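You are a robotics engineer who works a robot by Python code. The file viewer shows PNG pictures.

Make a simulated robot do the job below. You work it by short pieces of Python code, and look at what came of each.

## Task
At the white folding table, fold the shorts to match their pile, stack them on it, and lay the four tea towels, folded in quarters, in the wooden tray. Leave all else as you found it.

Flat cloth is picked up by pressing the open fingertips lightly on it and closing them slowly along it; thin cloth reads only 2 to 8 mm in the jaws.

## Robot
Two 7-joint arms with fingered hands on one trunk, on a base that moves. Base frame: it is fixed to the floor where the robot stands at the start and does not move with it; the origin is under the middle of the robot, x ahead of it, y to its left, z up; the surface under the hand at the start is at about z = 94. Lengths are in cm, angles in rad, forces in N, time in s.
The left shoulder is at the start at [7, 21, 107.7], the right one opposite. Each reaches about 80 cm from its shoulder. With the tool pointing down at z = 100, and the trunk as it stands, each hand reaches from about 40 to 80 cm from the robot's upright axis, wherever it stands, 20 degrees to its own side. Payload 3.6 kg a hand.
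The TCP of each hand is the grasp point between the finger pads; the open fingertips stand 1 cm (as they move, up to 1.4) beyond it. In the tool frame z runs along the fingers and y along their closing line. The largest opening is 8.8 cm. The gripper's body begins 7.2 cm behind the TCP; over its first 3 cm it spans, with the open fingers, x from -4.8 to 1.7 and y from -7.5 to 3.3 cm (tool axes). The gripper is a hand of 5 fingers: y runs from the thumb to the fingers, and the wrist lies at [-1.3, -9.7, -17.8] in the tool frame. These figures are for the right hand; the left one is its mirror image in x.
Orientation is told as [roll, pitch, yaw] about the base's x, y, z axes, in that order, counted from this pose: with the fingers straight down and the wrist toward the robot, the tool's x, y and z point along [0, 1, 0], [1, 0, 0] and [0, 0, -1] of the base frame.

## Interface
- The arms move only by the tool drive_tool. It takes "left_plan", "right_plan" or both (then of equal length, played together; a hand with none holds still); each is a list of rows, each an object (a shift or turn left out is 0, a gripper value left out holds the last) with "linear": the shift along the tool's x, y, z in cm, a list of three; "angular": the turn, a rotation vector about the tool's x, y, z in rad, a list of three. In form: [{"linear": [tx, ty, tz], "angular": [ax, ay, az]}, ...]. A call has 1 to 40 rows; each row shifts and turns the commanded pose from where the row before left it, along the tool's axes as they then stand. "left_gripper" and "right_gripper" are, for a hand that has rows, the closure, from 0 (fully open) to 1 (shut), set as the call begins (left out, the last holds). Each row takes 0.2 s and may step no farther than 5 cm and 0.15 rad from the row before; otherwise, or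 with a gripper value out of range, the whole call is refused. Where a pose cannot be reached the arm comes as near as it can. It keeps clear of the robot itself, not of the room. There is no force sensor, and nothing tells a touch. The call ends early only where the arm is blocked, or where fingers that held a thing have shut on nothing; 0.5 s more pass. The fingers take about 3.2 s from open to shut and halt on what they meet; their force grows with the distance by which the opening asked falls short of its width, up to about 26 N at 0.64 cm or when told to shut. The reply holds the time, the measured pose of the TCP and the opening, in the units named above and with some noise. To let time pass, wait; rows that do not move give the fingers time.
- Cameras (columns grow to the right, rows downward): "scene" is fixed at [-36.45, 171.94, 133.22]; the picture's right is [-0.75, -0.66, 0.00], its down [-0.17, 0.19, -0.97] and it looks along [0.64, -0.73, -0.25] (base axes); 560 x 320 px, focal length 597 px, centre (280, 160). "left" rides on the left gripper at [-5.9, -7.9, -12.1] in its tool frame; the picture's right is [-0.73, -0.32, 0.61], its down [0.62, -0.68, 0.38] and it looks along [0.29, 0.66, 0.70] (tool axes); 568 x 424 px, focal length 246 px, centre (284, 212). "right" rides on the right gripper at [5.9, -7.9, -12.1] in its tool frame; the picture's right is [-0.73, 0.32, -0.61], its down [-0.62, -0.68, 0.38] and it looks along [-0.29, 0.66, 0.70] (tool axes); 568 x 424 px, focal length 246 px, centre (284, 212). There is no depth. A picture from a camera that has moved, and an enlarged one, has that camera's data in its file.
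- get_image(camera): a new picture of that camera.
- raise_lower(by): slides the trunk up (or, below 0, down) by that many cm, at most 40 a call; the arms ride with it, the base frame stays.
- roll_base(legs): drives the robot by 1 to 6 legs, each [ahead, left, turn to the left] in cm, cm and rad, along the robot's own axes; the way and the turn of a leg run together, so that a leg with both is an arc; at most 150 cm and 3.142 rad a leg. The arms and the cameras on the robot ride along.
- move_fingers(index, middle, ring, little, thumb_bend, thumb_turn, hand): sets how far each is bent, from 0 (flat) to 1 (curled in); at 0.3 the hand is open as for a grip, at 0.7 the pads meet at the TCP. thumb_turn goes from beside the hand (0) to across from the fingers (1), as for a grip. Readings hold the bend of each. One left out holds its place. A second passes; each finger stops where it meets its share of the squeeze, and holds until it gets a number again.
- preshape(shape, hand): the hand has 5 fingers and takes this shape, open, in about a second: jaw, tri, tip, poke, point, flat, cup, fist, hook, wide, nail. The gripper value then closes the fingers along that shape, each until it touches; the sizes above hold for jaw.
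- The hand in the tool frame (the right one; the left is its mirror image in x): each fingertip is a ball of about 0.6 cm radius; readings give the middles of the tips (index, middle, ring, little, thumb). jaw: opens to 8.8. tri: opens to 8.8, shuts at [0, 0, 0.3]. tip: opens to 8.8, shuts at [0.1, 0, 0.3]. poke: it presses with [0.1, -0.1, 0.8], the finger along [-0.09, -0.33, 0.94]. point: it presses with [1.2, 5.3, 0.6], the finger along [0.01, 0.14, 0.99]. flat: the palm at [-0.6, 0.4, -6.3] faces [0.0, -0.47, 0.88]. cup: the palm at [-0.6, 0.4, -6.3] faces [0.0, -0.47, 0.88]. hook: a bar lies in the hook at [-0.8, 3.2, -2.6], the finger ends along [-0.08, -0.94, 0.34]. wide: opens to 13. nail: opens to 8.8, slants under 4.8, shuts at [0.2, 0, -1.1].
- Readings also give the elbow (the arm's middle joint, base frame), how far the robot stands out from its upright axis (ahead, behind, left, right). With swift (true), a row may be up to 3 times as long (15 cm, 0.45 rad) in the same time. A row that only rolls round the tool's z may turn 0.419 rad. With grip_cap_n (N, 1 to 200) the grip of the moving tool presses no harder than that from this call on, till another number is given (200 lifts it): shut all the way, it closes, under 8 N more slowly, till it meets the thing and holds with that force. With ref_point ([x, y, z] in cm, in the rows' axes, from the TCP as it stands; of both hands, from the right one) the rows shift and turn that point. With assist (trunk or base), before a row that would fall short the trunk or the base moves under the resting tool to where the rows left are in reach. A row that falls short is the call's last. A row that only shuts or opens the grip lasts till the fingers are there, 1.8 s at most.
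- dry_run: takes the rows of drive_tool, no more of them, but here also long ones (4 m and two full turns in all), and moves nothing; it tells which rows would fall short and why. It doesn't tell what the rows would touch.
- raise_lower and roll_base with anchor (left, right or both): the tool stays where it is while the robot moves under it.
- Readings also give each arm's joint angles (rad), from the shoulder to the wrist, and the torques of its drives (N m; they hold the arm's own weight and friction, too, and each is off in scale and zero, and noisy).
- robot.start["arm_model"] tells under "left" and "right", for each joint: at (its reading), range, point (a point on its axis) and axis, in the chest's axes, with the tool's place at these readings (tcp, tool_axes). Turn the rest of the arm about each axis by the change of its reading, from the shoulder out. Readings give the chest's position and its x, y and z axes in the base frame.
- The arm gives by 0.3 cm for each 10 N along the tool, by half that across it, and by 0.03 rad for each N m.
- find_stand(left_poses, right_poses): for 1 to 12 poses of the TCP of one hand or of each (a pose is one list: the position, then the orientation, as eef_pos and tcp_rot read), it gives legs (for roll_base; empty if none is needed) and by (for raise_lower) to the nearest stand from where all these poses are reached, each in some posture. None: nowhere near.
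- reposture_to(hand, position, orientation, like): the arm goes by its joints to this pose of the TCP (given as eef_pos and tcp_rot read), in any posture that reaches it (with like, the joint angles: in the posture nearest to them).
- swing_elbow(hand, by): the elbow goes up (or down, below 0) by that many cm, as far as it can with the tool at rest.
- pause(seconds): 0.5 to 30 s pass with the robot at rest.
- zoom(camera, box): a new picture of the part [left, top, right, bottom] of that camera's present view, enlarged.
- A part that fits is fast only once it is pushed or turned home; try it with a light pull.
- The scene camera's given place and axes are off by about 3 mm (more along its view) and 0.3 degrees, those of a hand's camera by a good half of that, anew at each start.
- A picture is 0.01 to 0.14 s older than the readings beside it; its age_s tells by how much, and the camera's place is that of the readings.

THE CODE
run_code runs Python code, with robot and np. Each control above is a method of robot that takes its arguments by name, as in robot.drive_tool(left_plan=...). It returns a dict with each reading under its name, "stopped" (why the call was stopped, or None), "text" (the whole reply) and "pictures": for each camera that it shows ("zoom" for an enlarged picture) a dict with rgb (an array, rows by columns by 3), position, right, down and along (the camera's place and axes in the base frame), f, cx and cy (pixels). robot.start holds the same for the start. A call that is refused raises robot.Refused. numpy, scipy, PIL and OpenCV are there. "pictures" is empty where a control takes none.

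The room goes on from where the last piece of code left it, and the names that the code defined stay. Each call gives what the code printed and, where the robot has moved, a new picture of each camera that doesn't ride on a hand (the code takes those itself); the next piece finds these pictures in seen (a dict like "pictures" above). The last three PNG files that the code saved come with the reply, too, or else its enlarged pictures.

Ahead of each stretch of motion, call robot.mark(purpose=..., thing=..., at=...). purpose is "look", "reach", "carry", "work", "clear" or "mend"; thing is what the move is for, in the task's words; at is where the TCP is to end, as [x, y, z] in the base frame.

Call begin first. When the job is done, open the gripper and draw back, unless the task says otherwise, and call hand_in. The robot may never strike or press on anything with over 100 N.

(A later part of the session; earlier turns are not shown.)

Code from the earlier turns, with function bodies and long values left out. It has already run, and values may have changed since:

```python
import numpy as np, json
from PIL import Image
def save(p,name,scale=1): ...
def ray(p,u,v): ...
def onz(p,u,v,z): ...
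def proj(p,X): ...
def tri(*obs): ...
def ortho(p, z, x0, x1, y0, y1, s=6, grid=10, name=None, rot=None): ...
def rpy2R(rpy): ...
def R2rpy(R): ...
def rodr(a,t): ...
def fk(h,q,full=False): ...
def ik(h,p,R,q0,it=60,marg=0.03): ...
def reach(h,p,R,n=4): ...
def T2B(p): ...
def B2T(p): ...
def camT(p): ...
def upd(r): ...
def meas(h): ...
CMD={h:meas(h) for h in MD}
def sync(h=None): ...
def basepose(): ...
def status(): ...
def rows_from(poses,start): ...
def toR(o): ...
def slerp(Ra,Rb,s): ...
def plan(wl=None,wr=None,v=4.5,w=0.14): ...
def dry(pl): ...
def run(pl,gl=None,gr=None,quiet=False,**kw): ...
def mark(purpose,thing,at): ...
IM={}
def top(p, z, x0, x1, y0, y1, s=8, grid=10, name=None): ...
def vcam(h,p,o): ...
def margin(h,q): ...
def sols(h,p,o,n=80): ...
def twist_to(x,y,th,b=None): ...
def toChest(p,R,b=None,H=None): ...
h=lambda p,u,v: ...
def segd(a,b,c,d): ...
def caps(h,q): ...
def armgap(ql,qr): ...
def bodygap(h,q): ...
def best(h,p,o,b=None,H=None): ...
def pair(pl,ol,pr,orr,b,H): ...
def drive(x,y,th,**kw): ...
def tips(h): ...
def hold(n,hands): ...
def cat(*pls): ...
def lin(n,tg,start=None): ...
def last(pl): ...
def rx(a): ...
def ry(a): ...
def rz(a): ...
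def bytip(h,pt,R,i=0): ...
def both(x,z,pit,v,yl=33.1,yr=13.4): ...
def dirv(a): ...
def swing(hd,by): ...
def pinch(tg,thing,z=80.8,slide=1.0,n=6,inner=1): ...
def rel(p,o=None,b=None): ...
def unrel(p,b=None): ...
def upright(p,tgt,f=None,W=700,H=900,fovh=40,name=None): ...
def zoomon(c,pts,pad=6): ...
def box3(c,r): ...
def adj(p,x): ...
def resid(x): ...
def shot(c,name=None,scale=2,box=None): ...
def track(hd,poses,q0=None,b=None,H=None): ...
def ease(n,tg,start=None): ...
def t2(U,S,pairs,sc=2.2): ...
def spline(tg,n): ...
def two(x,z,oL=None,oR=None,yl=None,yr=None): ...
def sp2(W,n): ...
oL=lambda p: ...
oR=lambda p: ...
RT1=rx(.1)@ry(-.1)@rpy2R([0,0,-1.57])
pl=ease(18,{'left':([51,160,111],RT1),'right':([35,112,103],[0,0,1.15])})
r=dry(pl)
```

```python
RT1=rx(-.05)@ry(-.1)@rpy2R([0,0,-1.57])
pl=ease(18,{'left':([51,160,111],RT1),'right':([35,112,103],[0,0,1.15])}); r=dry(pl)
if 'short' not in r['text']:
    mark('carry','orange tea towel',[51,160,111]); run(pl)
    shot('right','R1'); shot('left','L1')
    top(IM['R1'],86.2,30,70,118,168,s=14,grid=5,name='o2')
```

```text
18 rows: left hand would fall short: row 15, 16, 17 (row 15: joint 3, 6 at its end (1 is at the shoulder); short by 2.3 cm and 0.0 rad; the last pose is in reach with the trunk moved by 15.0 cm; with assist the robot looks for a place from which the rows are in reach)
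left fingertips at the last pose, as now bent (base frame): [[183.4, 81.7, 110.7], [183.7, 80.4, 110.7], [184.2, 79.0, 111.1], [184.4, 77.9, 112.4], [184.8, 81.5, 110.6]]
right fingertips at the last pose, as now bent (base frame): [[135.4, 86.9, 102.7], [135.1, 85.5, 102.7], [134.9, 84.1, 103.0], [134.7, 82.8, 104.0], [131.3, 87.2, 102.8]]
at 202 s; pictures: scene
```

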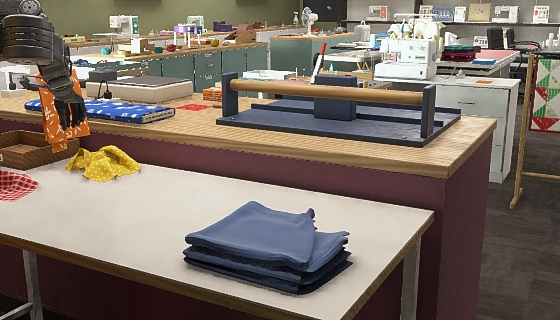

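```python
for a_,p_,y_ in [(.22,-.15,-1.57),(.3,-.2,-1.5),(.35,-.25,-1.45)]:
    RT1=rx(a_)@ry(p_)@rpy2R([0,0,y_])
    pl=ease(18,{'left':([51,160,111],RT1),'right':([35,112,103],[0,0,1.15])}); r=dry(pl)
    if 'short' not in r['text']: break
if 'short' not in r['text']:
    mark('carry','orange tea towel',[51,160,111]); run(pl)
    shot('right','R1'); shot('left','L1')
    top(IM['R1'],86.2,30,70,118,168,s=14,grid=5,name='o2')
```

```text
18 rows: every row is in reach
left fingertips at the last pose, as now bent (base frame): [[183.4, 81.7, 110.6], [183.8, 80.4, 110.7], [184.1, 79.1, 111.3], [183.9, 77.9, 112.5], [184.8, 81.5, 111.0]]
right fingertips at the last pose, as now bent (base frame): [[135.4, 86.9, 102.7], [135.1, 85.5, 102.7], [134.9, 84.1, 103.0], [134.7, 82.8, 104.0], [131.3, 87.2, 102.8]]
t 206.8 stopped None base [ -9.93 120.79  -0.2 ] H 122.81 out [57.0, 27.0, 61.0, 43.0]
  left [ 50.96 159.89 110.96] [ 0.15  0.22 -1.57] w 0.0 err [-0.04 -0.11 -0.04] q [ 2.21  1.07 -2.4   1.01  2.38 -1.4  -1.68] elb [ 19.96 162.76 131.  ]
  right [ 34.95 111.97 103.04] [ 0.   -0.    1.15] w 2.87 err [-0.05 -0.03  0.04] q [ 1.79  0.59 -1.9   1.91  1.76 -0.67 -0.13] elb [ 15.67  79.07 127.8 ]
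at 208 s; pictures: scene, R1.png, L1.png, o2.png
```

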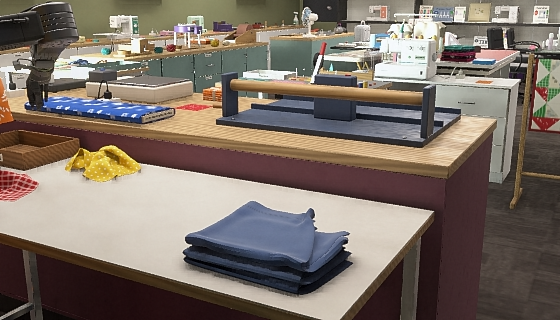

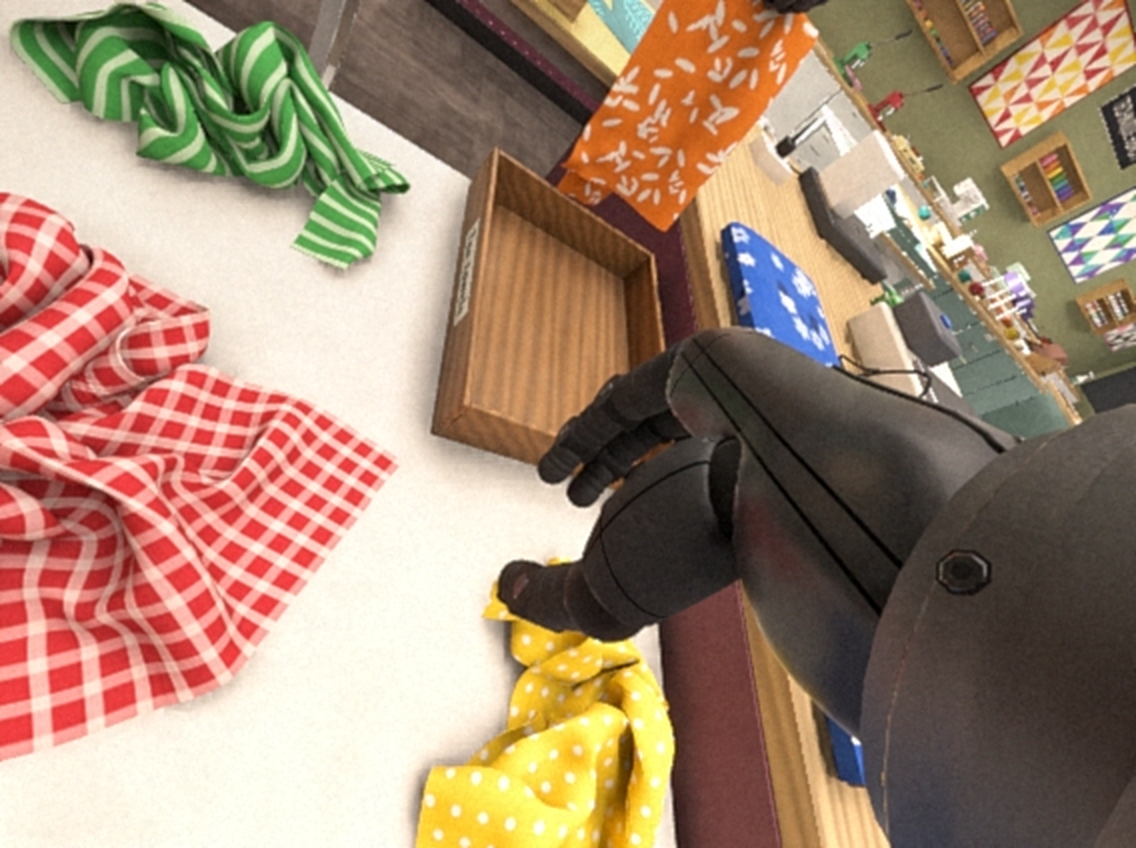

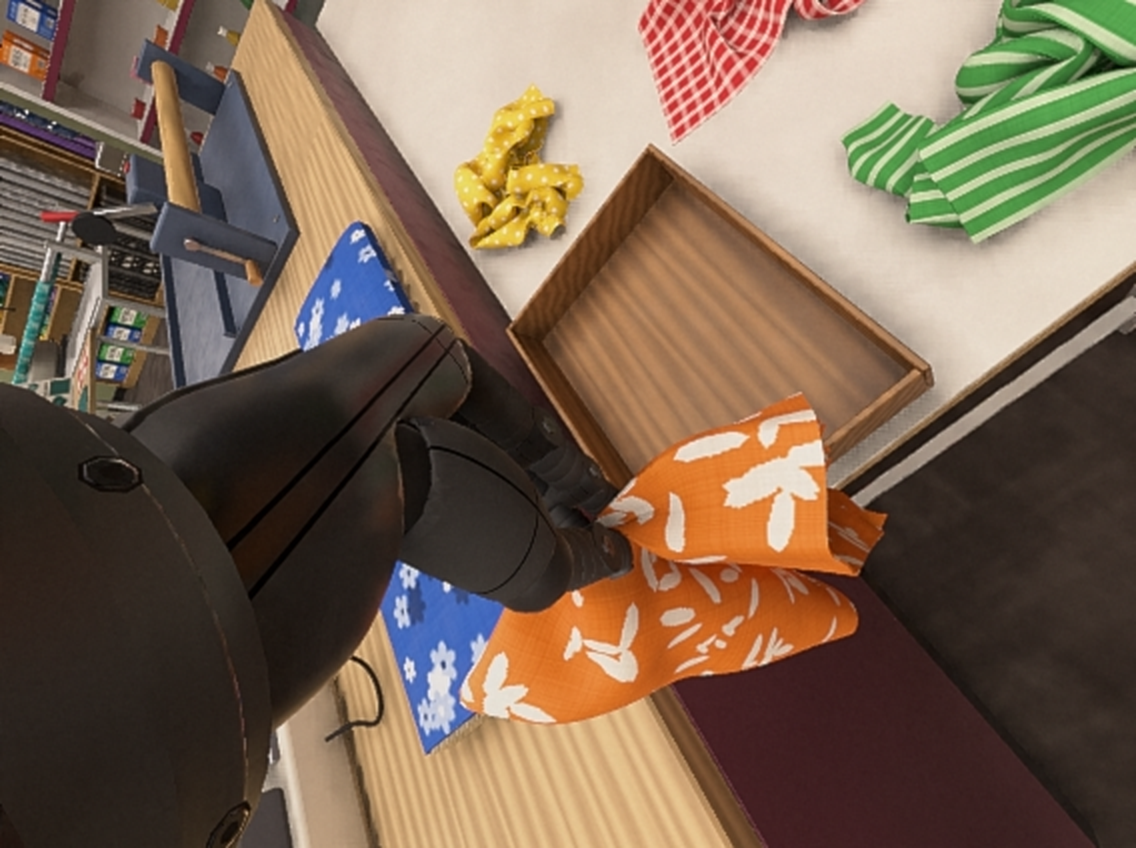

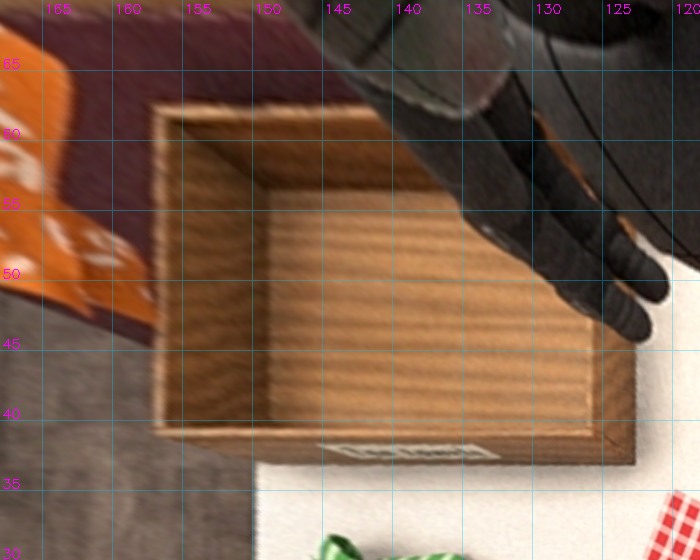

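```python
L1,R1=IM['L1'],IM['R1']; IM['Lg']=L1; IM['Rg']=R1
print('FL top',tri(h(R1,497,147),h(L1,932,368)),'FR top',tri(h(R1,462,405),h(L1,650,144)),'BR',onz(L1,507/2,329/2,86),'BL',onz(R1,655/2,253/2,86))
o_,d_=ray(L1,672/2,183/2); print('floor',o_+d_*(39.9-o_[0])/d_[0]); o_,d_=ray(R1,624/2,281/2); print('floor',o_+d_*(156.3-o_[1])/d_[1])
RTm=rx(.25)@ry(-.08)@rpy2R([0,0,-1.57]); RTe=rx(.3)@rpy2R([0,0,-1.57])
W=[([50.8,159.5,106],RT1),([50.8,154.5,102.5],RT1),([50.8,147.5,96.5],RTm),([50.8,139.5,89],RTm),([50.8,132.5,83.3],RTe)]
pl=spline({'left':W},24); r=dry(pl)
if 'short' not in r['text']:
    mark('carry','orange tea towel',W[-1][0]); run(pl)
    shot('right','R1'); shot('left','L1')
```

```text
FL top (array([ 38.97, 157.83,  85.8 ]), [0.35, 0.35]) FR top (array([ 38.84, 125.87,  85.79]), [0.08, 0.08]) BR [ 62.27 126.2   86.  ] BL [ 62.86 157.74  86.  ]
floor [ 39.9  129.08  83.4 ]
floor [ 62.   156.3   80.91]
24 rows: every row is in reach
left fingertips at the last pose, as now bent (base frame): [[156.5, 76.1, 83.0], [157.0, 74.8, 83.0], [157.2, 73.4, 83.3], [157.1, 72.1, 84.3], [158.0, 75.8, 83.5]]
t 215.8 stopped None base [ -9.93 120.79  -0.2 ] H 122.77 out [64.0, 27.0, 43.0, 43.0]
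  left [ 50.8  132.32  83.38] [ 0.    0.3  -1.57] w 0.0 err [-0.   -0.18  0.08] q [ 1.49  0.56 -2.16  1.05  2.24 -0.81 -1.18] elb [ 30.11 148.69 118.8 ]
  right [ 34.91 111.88 102.98] [ 0.   -0.    1.15] w 2.87 err [-0.09 -0.12 -0.02] q [ 1.79  0.6  -1.9   1.91  1.75 -0.67 -0.12] elb [ 15.65  78.98 127.8 ]
at 216 s; pictures: scene, R1.png, L1.png
```

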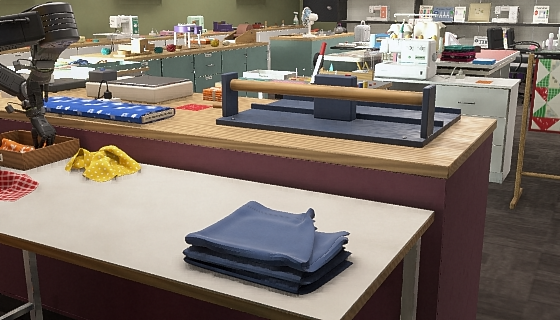

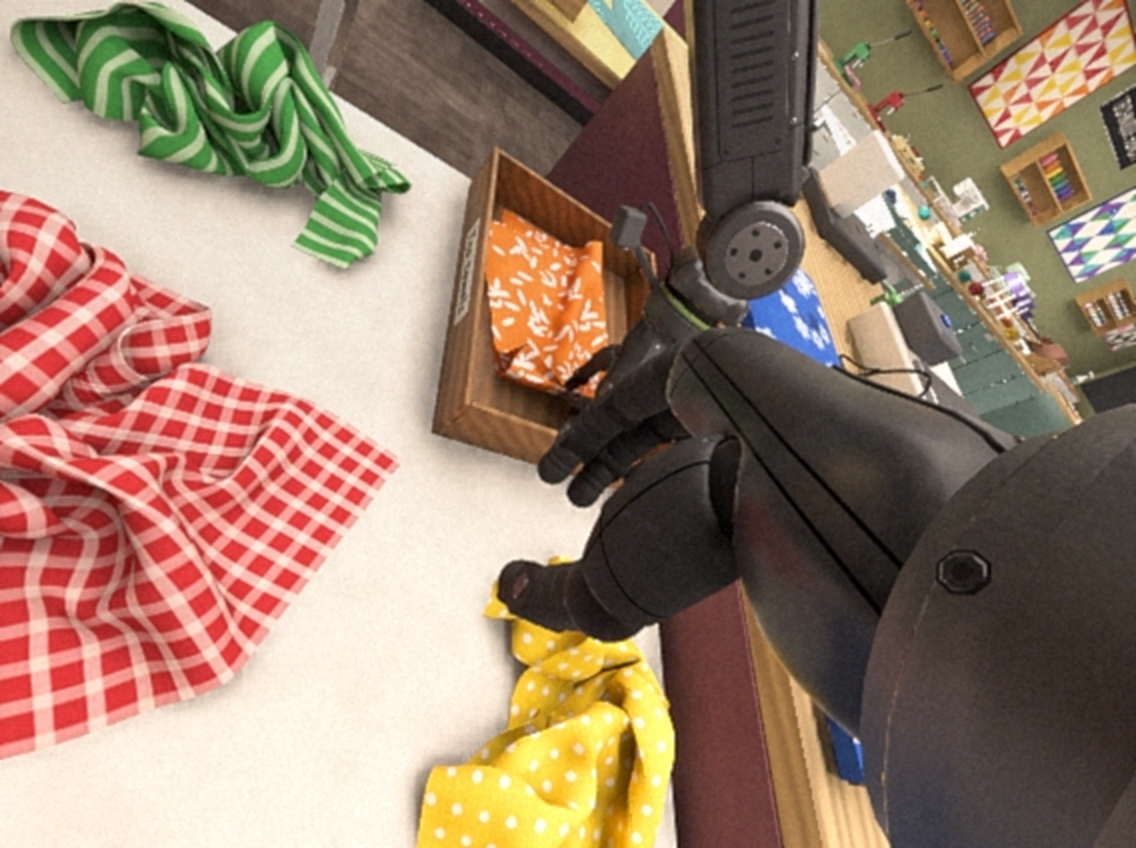

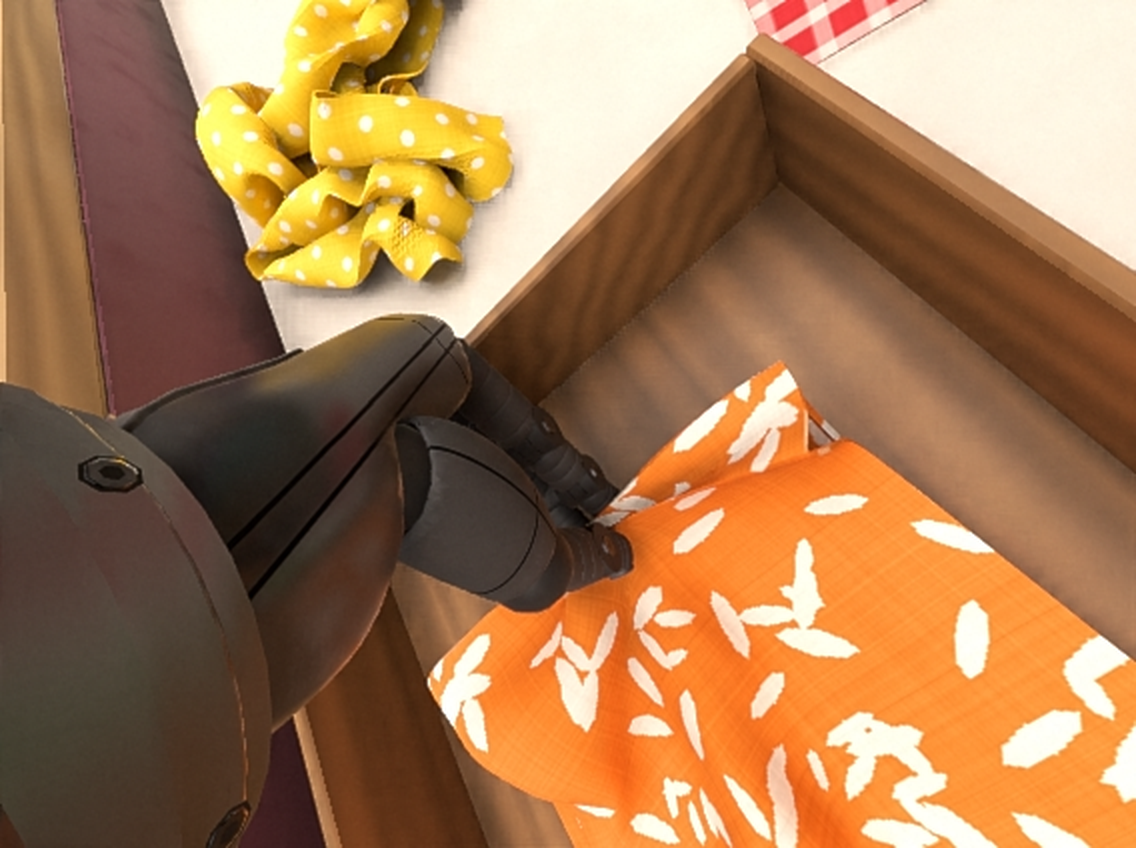

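```python
z=shot('right','Z1',2,[225,85,345,210]); top(z,81.5,37,65,124,160,s=28,grid=5,name='o2'); shot('scene','S1',2,[0,120,80,170])
```

```text
at 216 s; pictures: Z1.png, o2.png, S1.png
```

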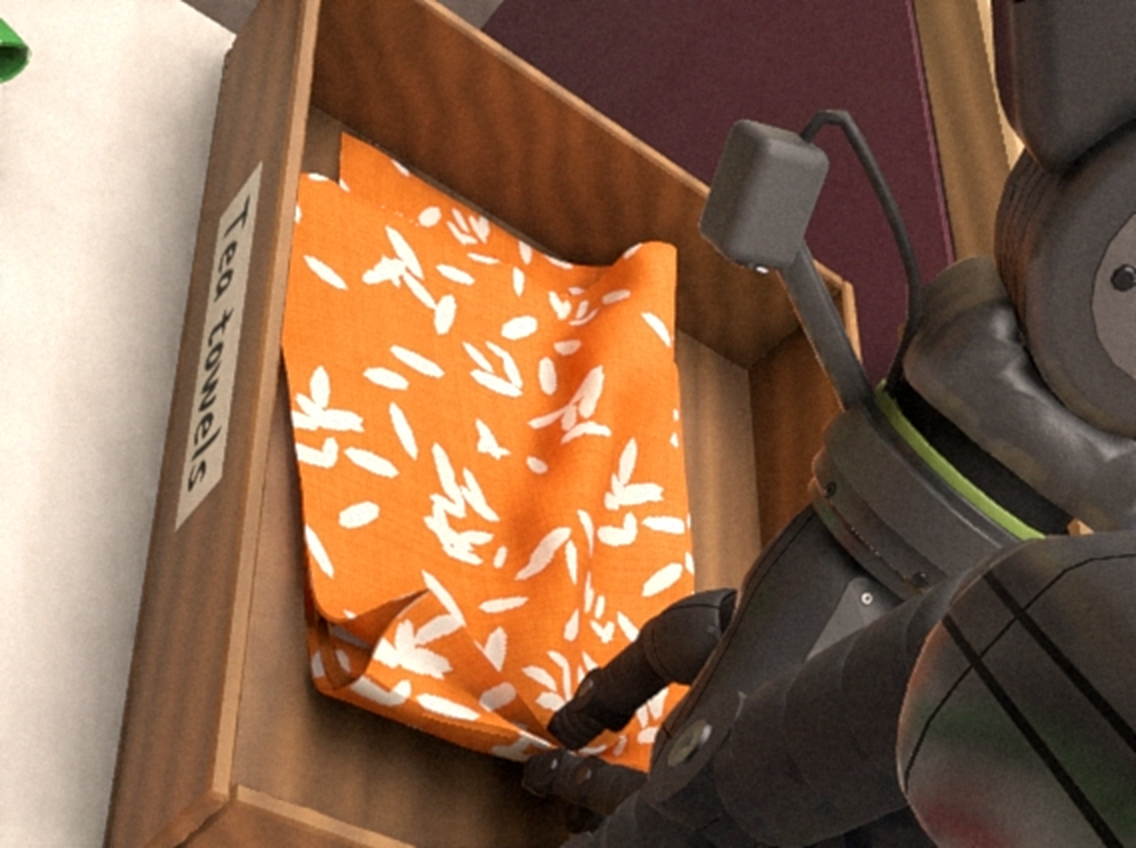

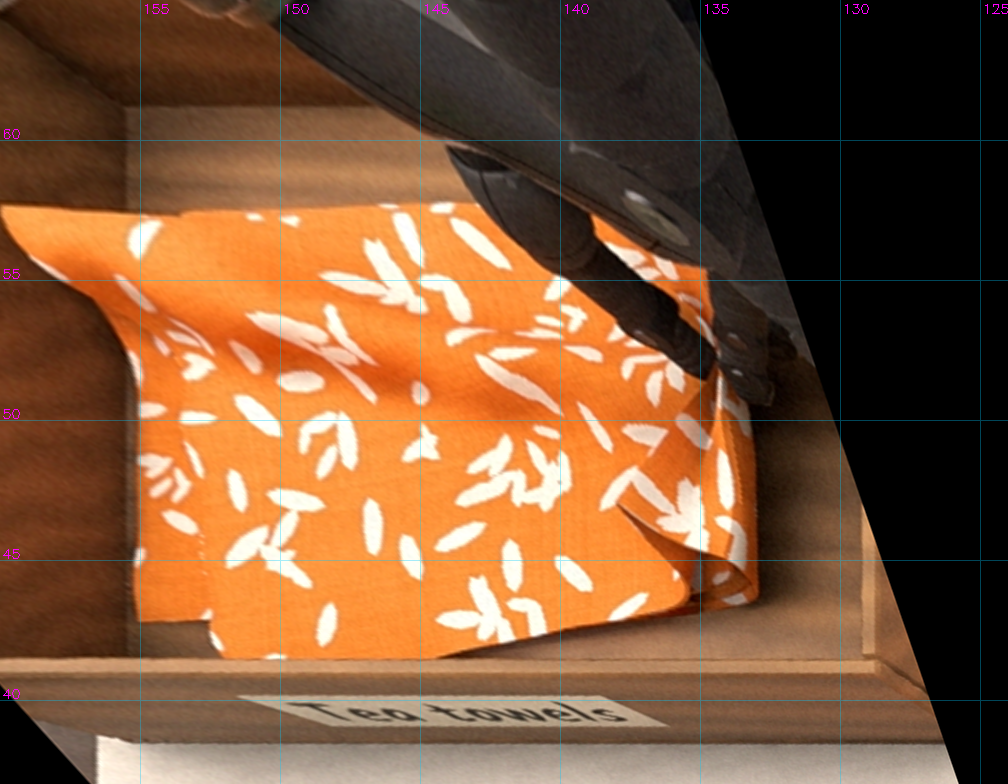

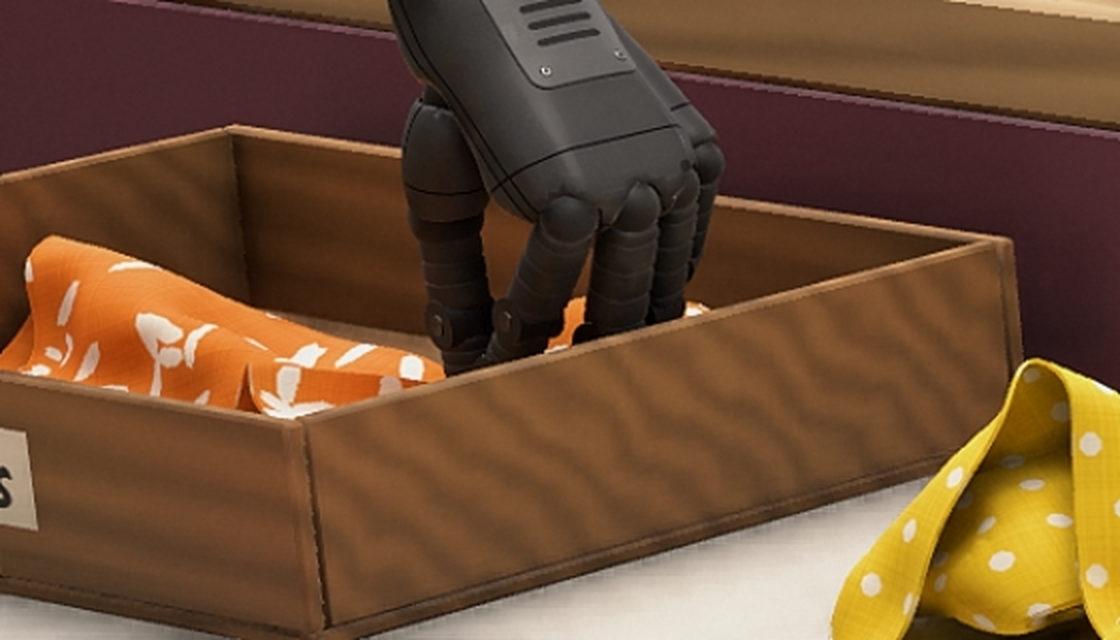

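```python
Rn=rx(.15)@rpy2R([0,0,-1.57])
mark('carry','orange tea towel',[51.2,130.9,82.8]); run(ease(4,{'left':([51.2,130.9,82.8],Rn)}),quiet=True)
a=lin(5,{'left':([51.2,131.6,83],None)}); a=cat(a,lin(3,{'left':([51.2,131.2,87],None)},last(a)))
mark('clear','orange tea towel',[51.2,131.2,87]); run(a,gl=.72)
z=shot('right','Z1',2,[225,85,345,210]); shot('left','L1')
```

```text
t 219.1 stopped None base [ -9.93 120.79  -0.2 ] H 122.77 out [64.0, 27.0, 45.0, 43.0]
  left [ 51.19 131.05  87.05] [ 0.    0.15 -1.57] w 2.34 err [-0.01 -0.15  0.05] q [ 1.48  0.64 -2.02  1.1   2.28 -0.86 -1.25] elb [ 29.31 151.12 119.2 ]
  right [ 34.91 111.88 102.98] [ 0.   -0.    1.15] w 2.87 err [-0.09 -0.12 -0.02] q [ 1.79  0.6  -1.9   1.91  1.75 -0.67 -0.12] elb [ 15.65  78.98 127.8 ]
at 219 s; pictures: scene, Z1.png, L1.png
```

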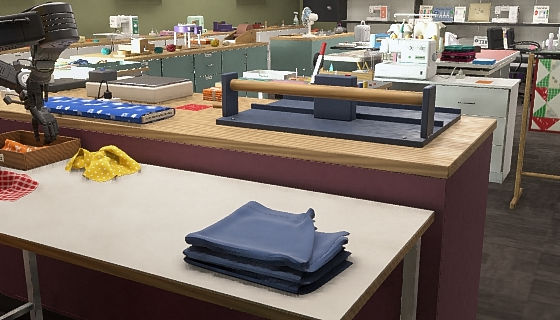

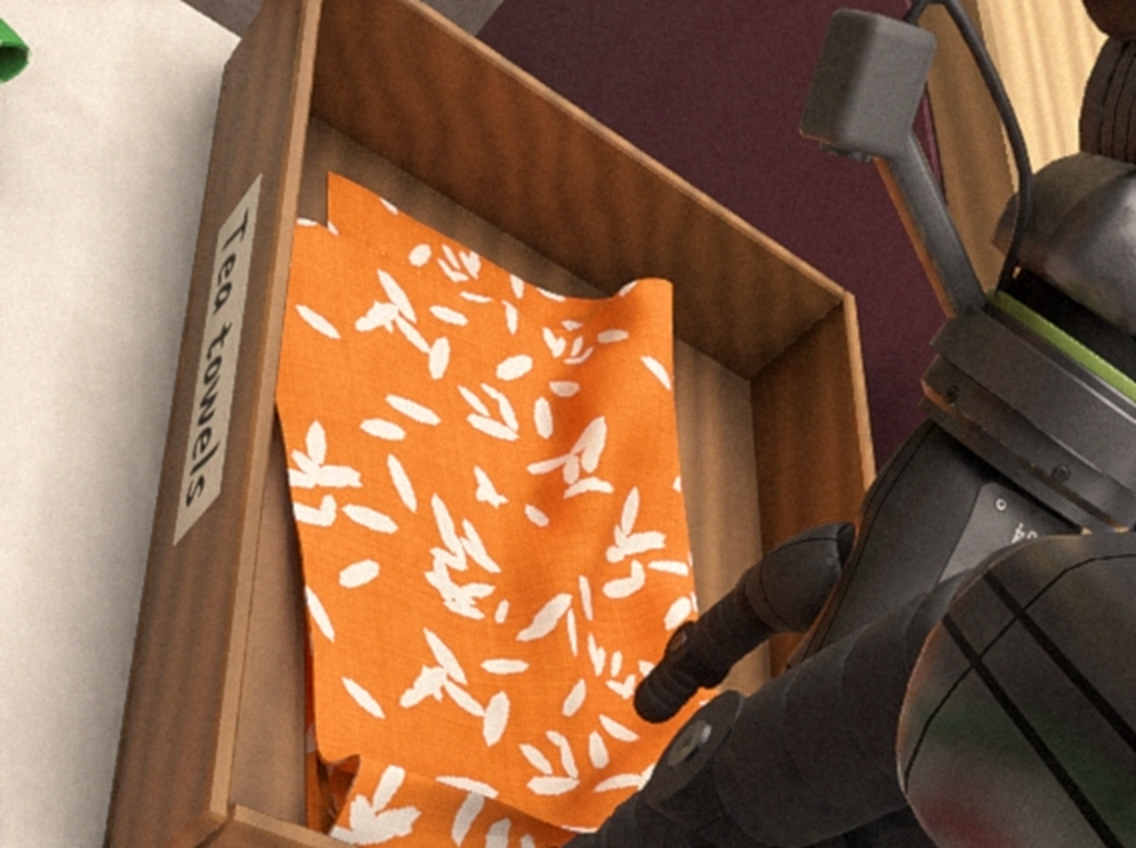

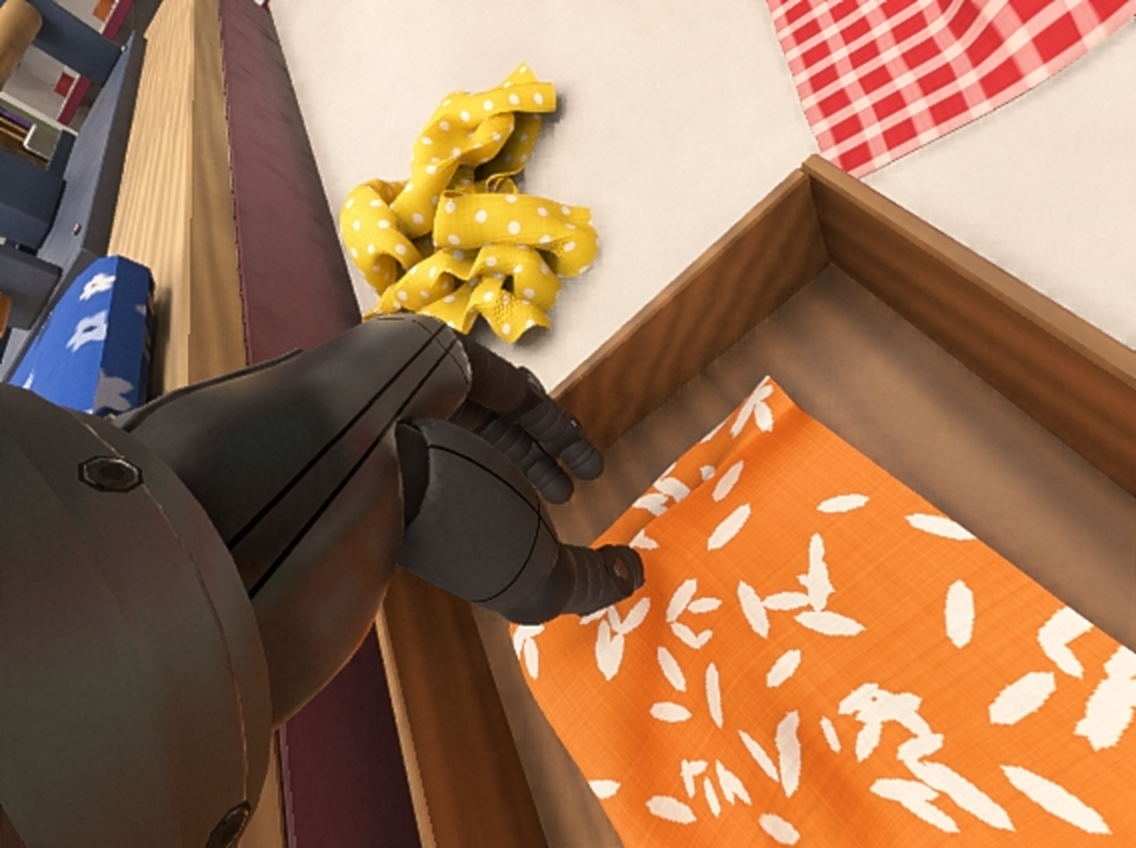

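```python
pl=spline({'left':[([50,137,96],rx(.3)@rpy2R([0,0,-1.5])),([46,150,101],rx(.35)@rpy2R([0,0,-1.3]))]},9); r=dry(pl)
if 'short' not in r['text']:
    mark('reach','green tea towel',[46,150,101]); run(pl)
    shot('left','L1'); top(IM['L1'],81.5,36,66,122,162,s=24,grid=5,name='o2'); shot('right','Z1',2,[220,80,350,230])
```

```text
9 rows: every row is in reach
left fingertips at the last pose, as now bent (base frame): [[171.1, 83.7, 100.1], [171.7, 82.3, 100.1], [172.2, 81.2, 100.6], [172.3, 79.9, 101.6], [174.3, 84.9, 101.4]]
t 222.2 stopped None base [ -9.93 120.79  -0.2 ] H 122.8 out [56.0, 27.0, 56.0, 43.0]
  left [ 45.98 149.87 100.98] [ 0.1   0.33 -1.28] w 2.34 err [-0.02 -0.13 -0.02] q [ 1.97  1.23 -2.13  1.63  1.86 -1.1  -0.84] elb [ 18.15 165.3  126.2 ]
  right [ 34.92 111.95 102.99] [ 0.   -0.    1.15] w 2.87 err [-0.08 -0.05 -0.01] q [ 1.79  0.59 -1.9   1.91  1.76 -0.67 -0.13] elb [ 15.67  79.07 127.8 ]
at 222 s; pictures: scene, L1.png, o2.png, Z1.png
```

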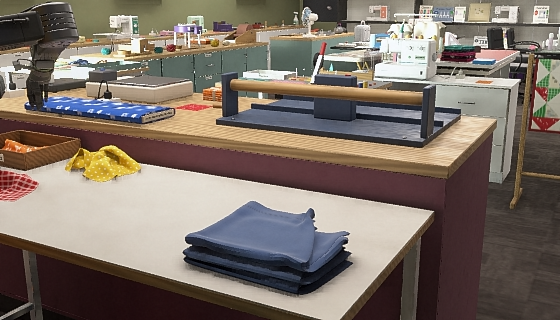

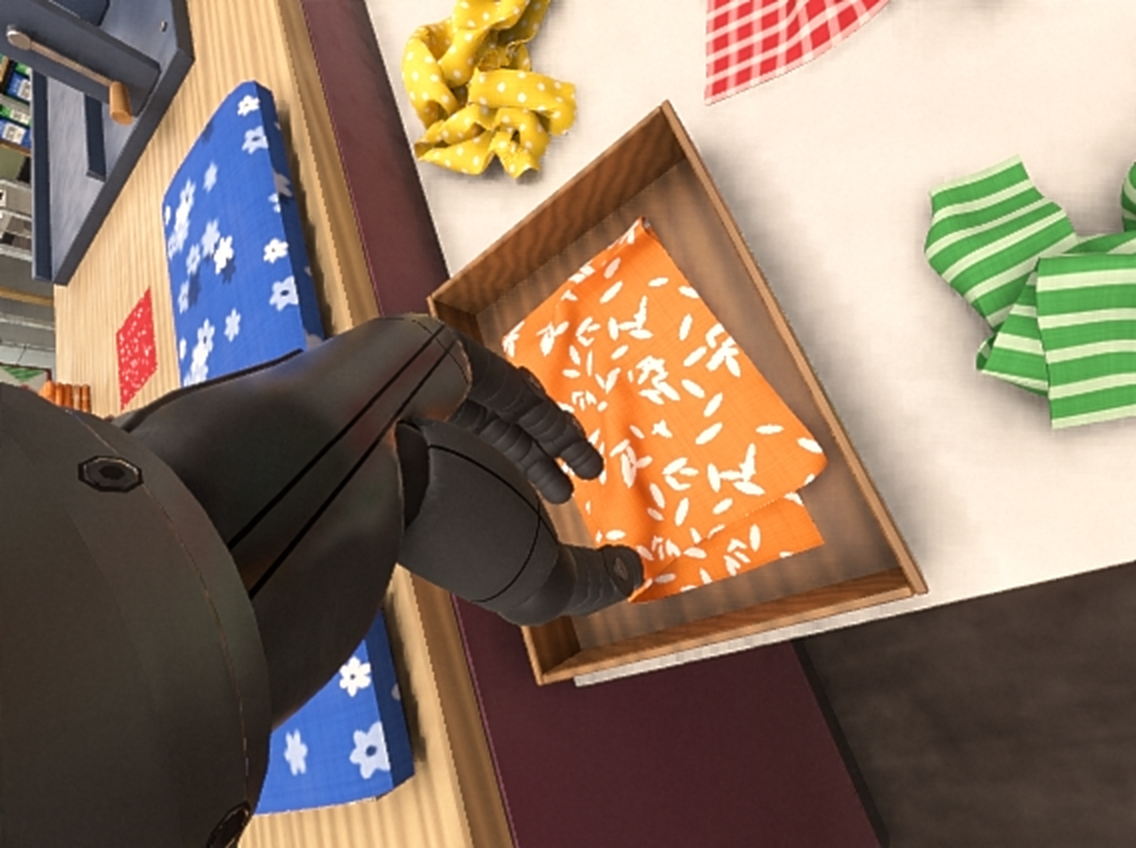

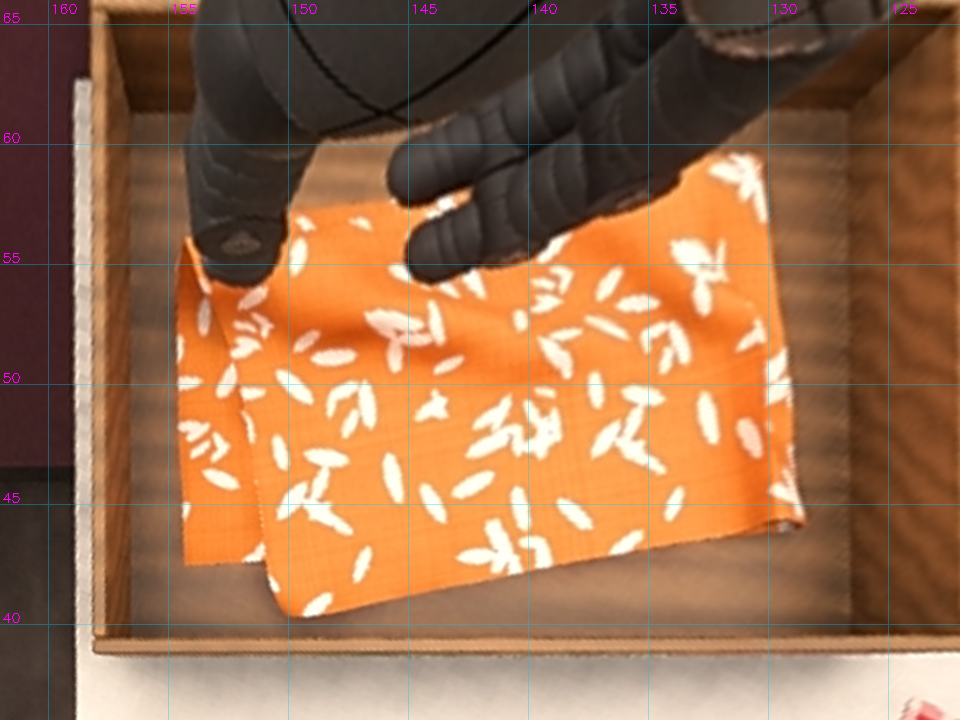

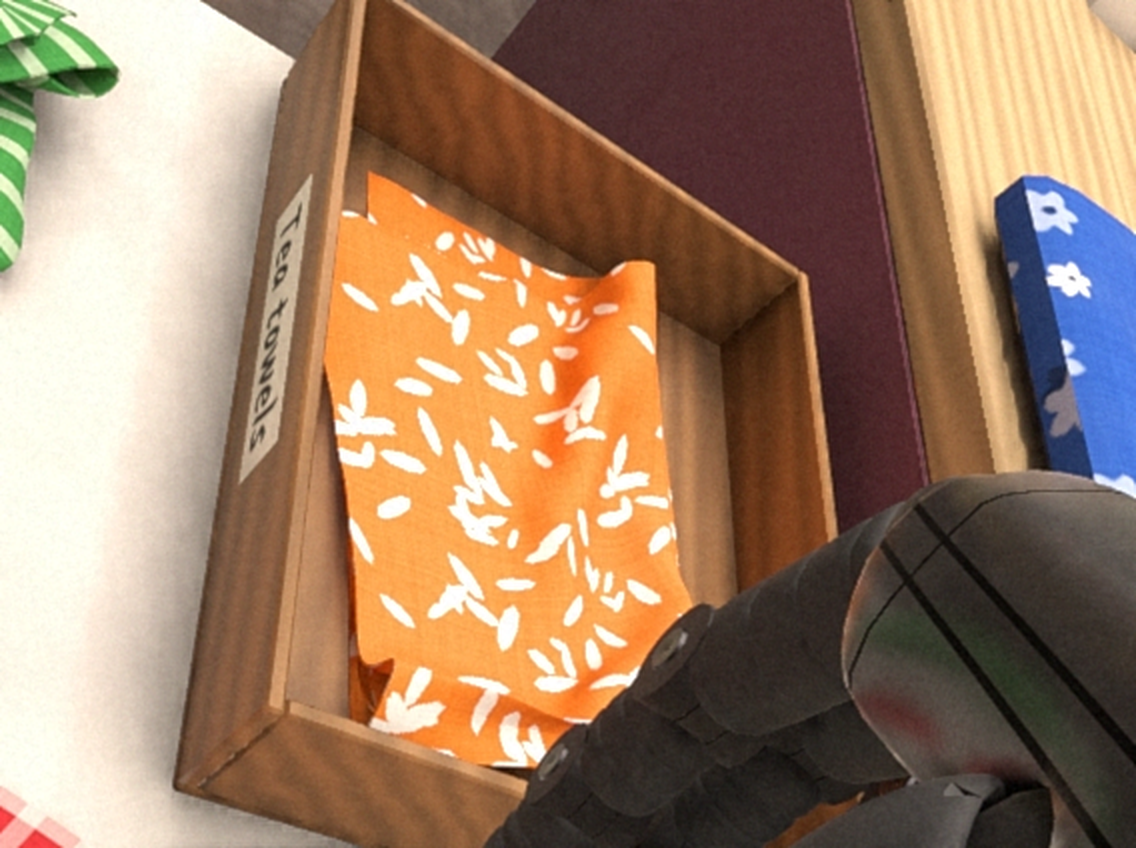

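```python
Rn=rx(.35)@rpy2R([0,0,-1.45])
pl=plan(wl=[(bytip('left',[44.8,143,85],Rn),Rn,4),(bytip('left',[44.8,143,82.0],Rn),Rn,1)]); r=dry(pl)
if 'short' not in r['text']:
    mark('work','orange tea towel',pl['left'][-1][0]); run(pl); print(tips('left'))
    shot('left','L1'); shot('right','Z1',2,[220,80,350,230])
```

```text
8 rows: every row is in reach
left fingertips at the last pose, as now bent (base frame): [[165.5, 83.8, 82.0], [165.9, 82.3, 81.9], [166.3, 81.1, 82.4], [166.2, 79.7, 83.3], [168.9, 84.4, 83.3]]
t 224.2 stopped None base [ -9.93 120.79  -0.2 ] H 122.8 out [56.0, 27.0, 52.0, 43.0]
  left [ 45.01 144.36  82.88] [ 0.04  0.34 -1.44] w 2.34 err [-0.03 -0.21  0.01] q [ 1.48  0.98 -2.1   1.44  1.87 -0.74 -0.98] elb [ 24.07 160.03 119.6 ]
  right [ 34.93 111.93 102.98] [ 0.   -0.    1.15] w 2.87 err [-0.07 -0.07 -0.02] q [ 1.79  0.59 -1.9   1.91  1.75 -0.67 -0.13] elb [ 15.67  79.07 127.8 ]
[[ 44.76 142.78  82.01]
 [ 46.24 142.84  81.9 ]
 [ 47.53 142.96  82.38]
 [ 48.86 142.52  83.22]
 [ 44.73 146.24  83.26]]
at 224 s; pictures: scene, L1.png, Z1.png
```

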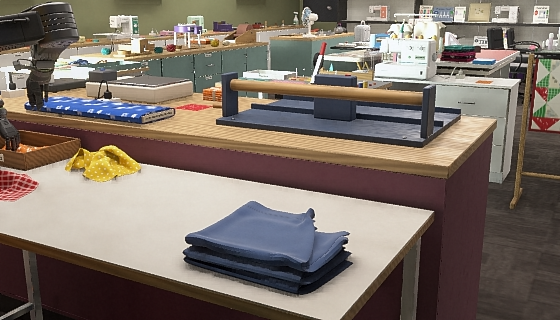

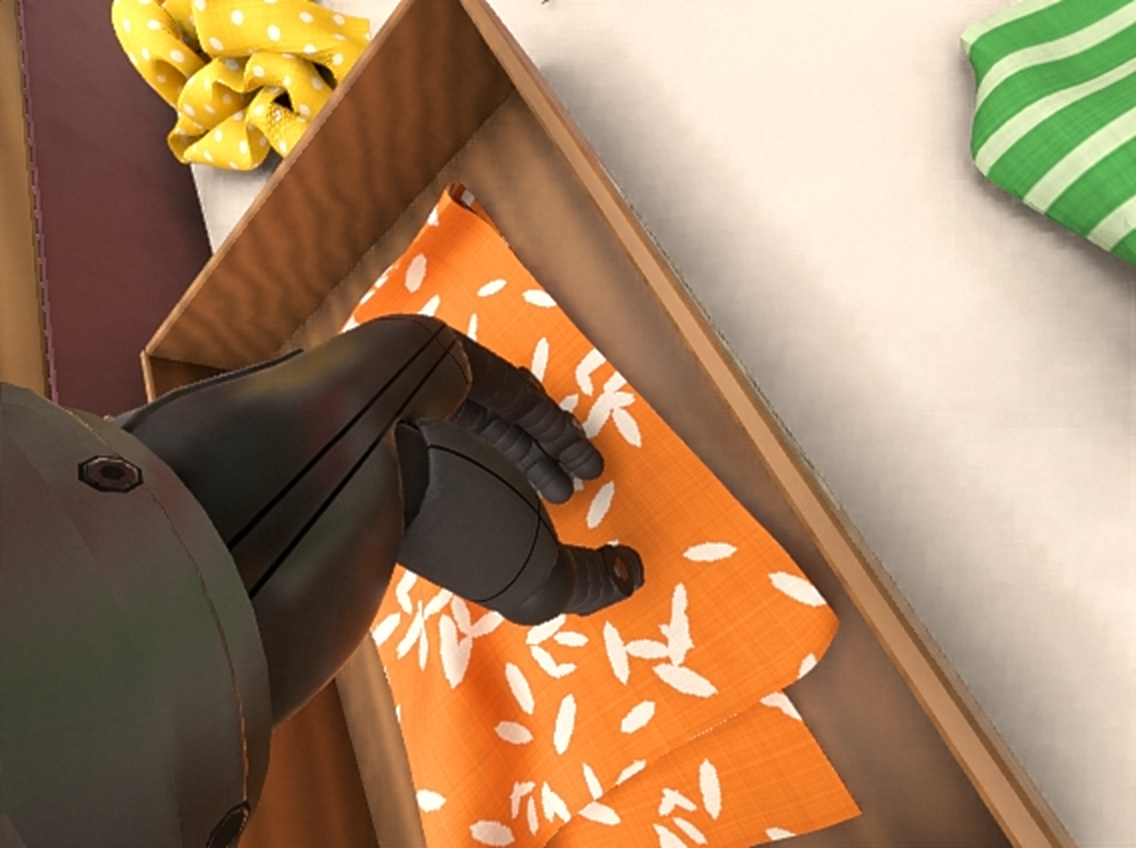

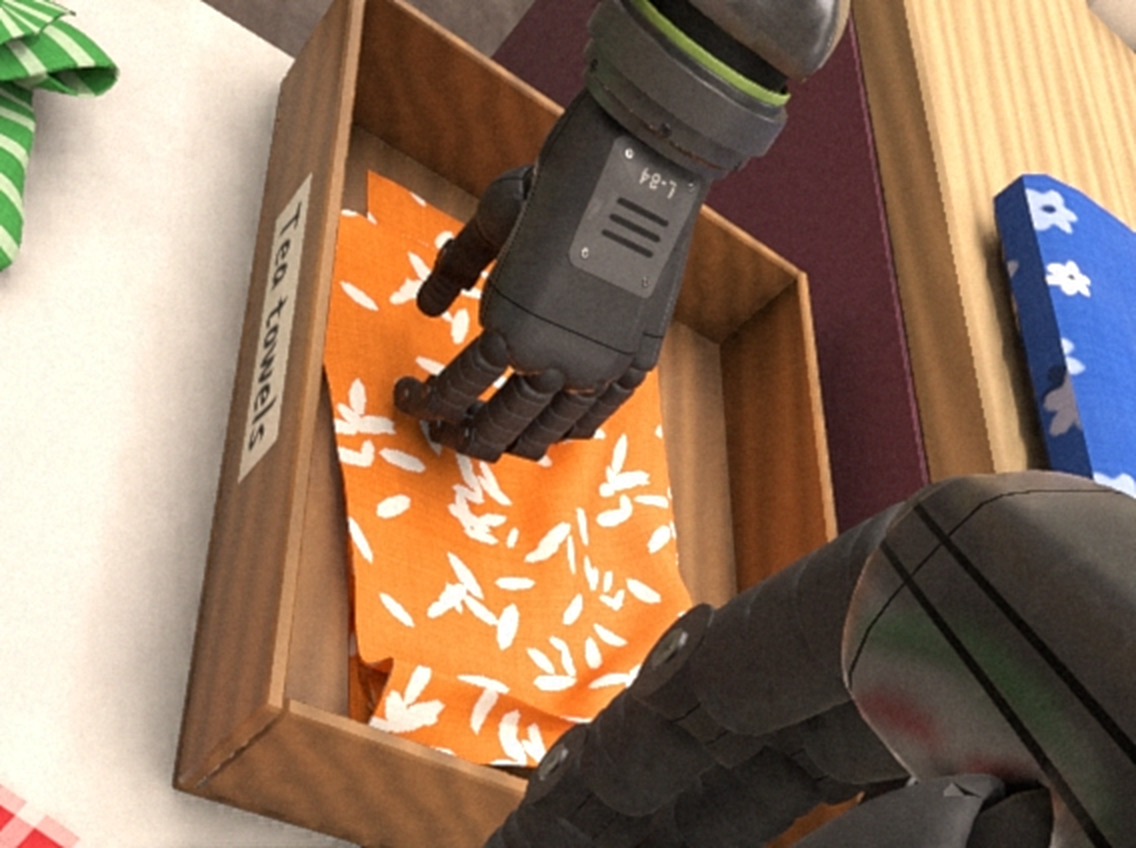

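```python
IM['La']=IM['L1']; p=CMD['left'][0]
run(plan(wl=[(p+[0,0,-.2],None,1),(p+[.7,1.8,-.2],None,.5)]))
shot('left','L1'); a=top(IM['La'],81.4,37,57,126,158,s=20,grid=2); b_=top(IM['L1'],81.4,37,57,126,158,s=20,grid=2); Image.fromarray(np.hstack([a,b_])).save('o2.png'); shot('right','Z1',2,[220,80,350,230])
```

```text
t 225.8 stopped None base [ -9.93 120.79  -0.2 ] H 122.8 out [56.0, 27.0, 52.0, 43.0]
  left [ 45.65 146.2   82.71] [ 0.04  0.34 -1.44] w 2.34 err [-0.1  -0.16  0.04] q [ 1.45  0.99 -2.06  1.39  1.91 -0.77 -1.06] elb [ 23.72 160.31 119.2 ]
  right [ 34.91 111.94 102.99] [ 0.   -0.    1.15] w 2.87 err [-0.09 -0.06 -0.01] q [ 1.79  0.59 -1.9   1.91  1.75 -0.67 -0.13] elb [ 15.67  79.07 127.8 ]
at 226 s; pictures: scene, L1.png, o2.png, Z1.png
```

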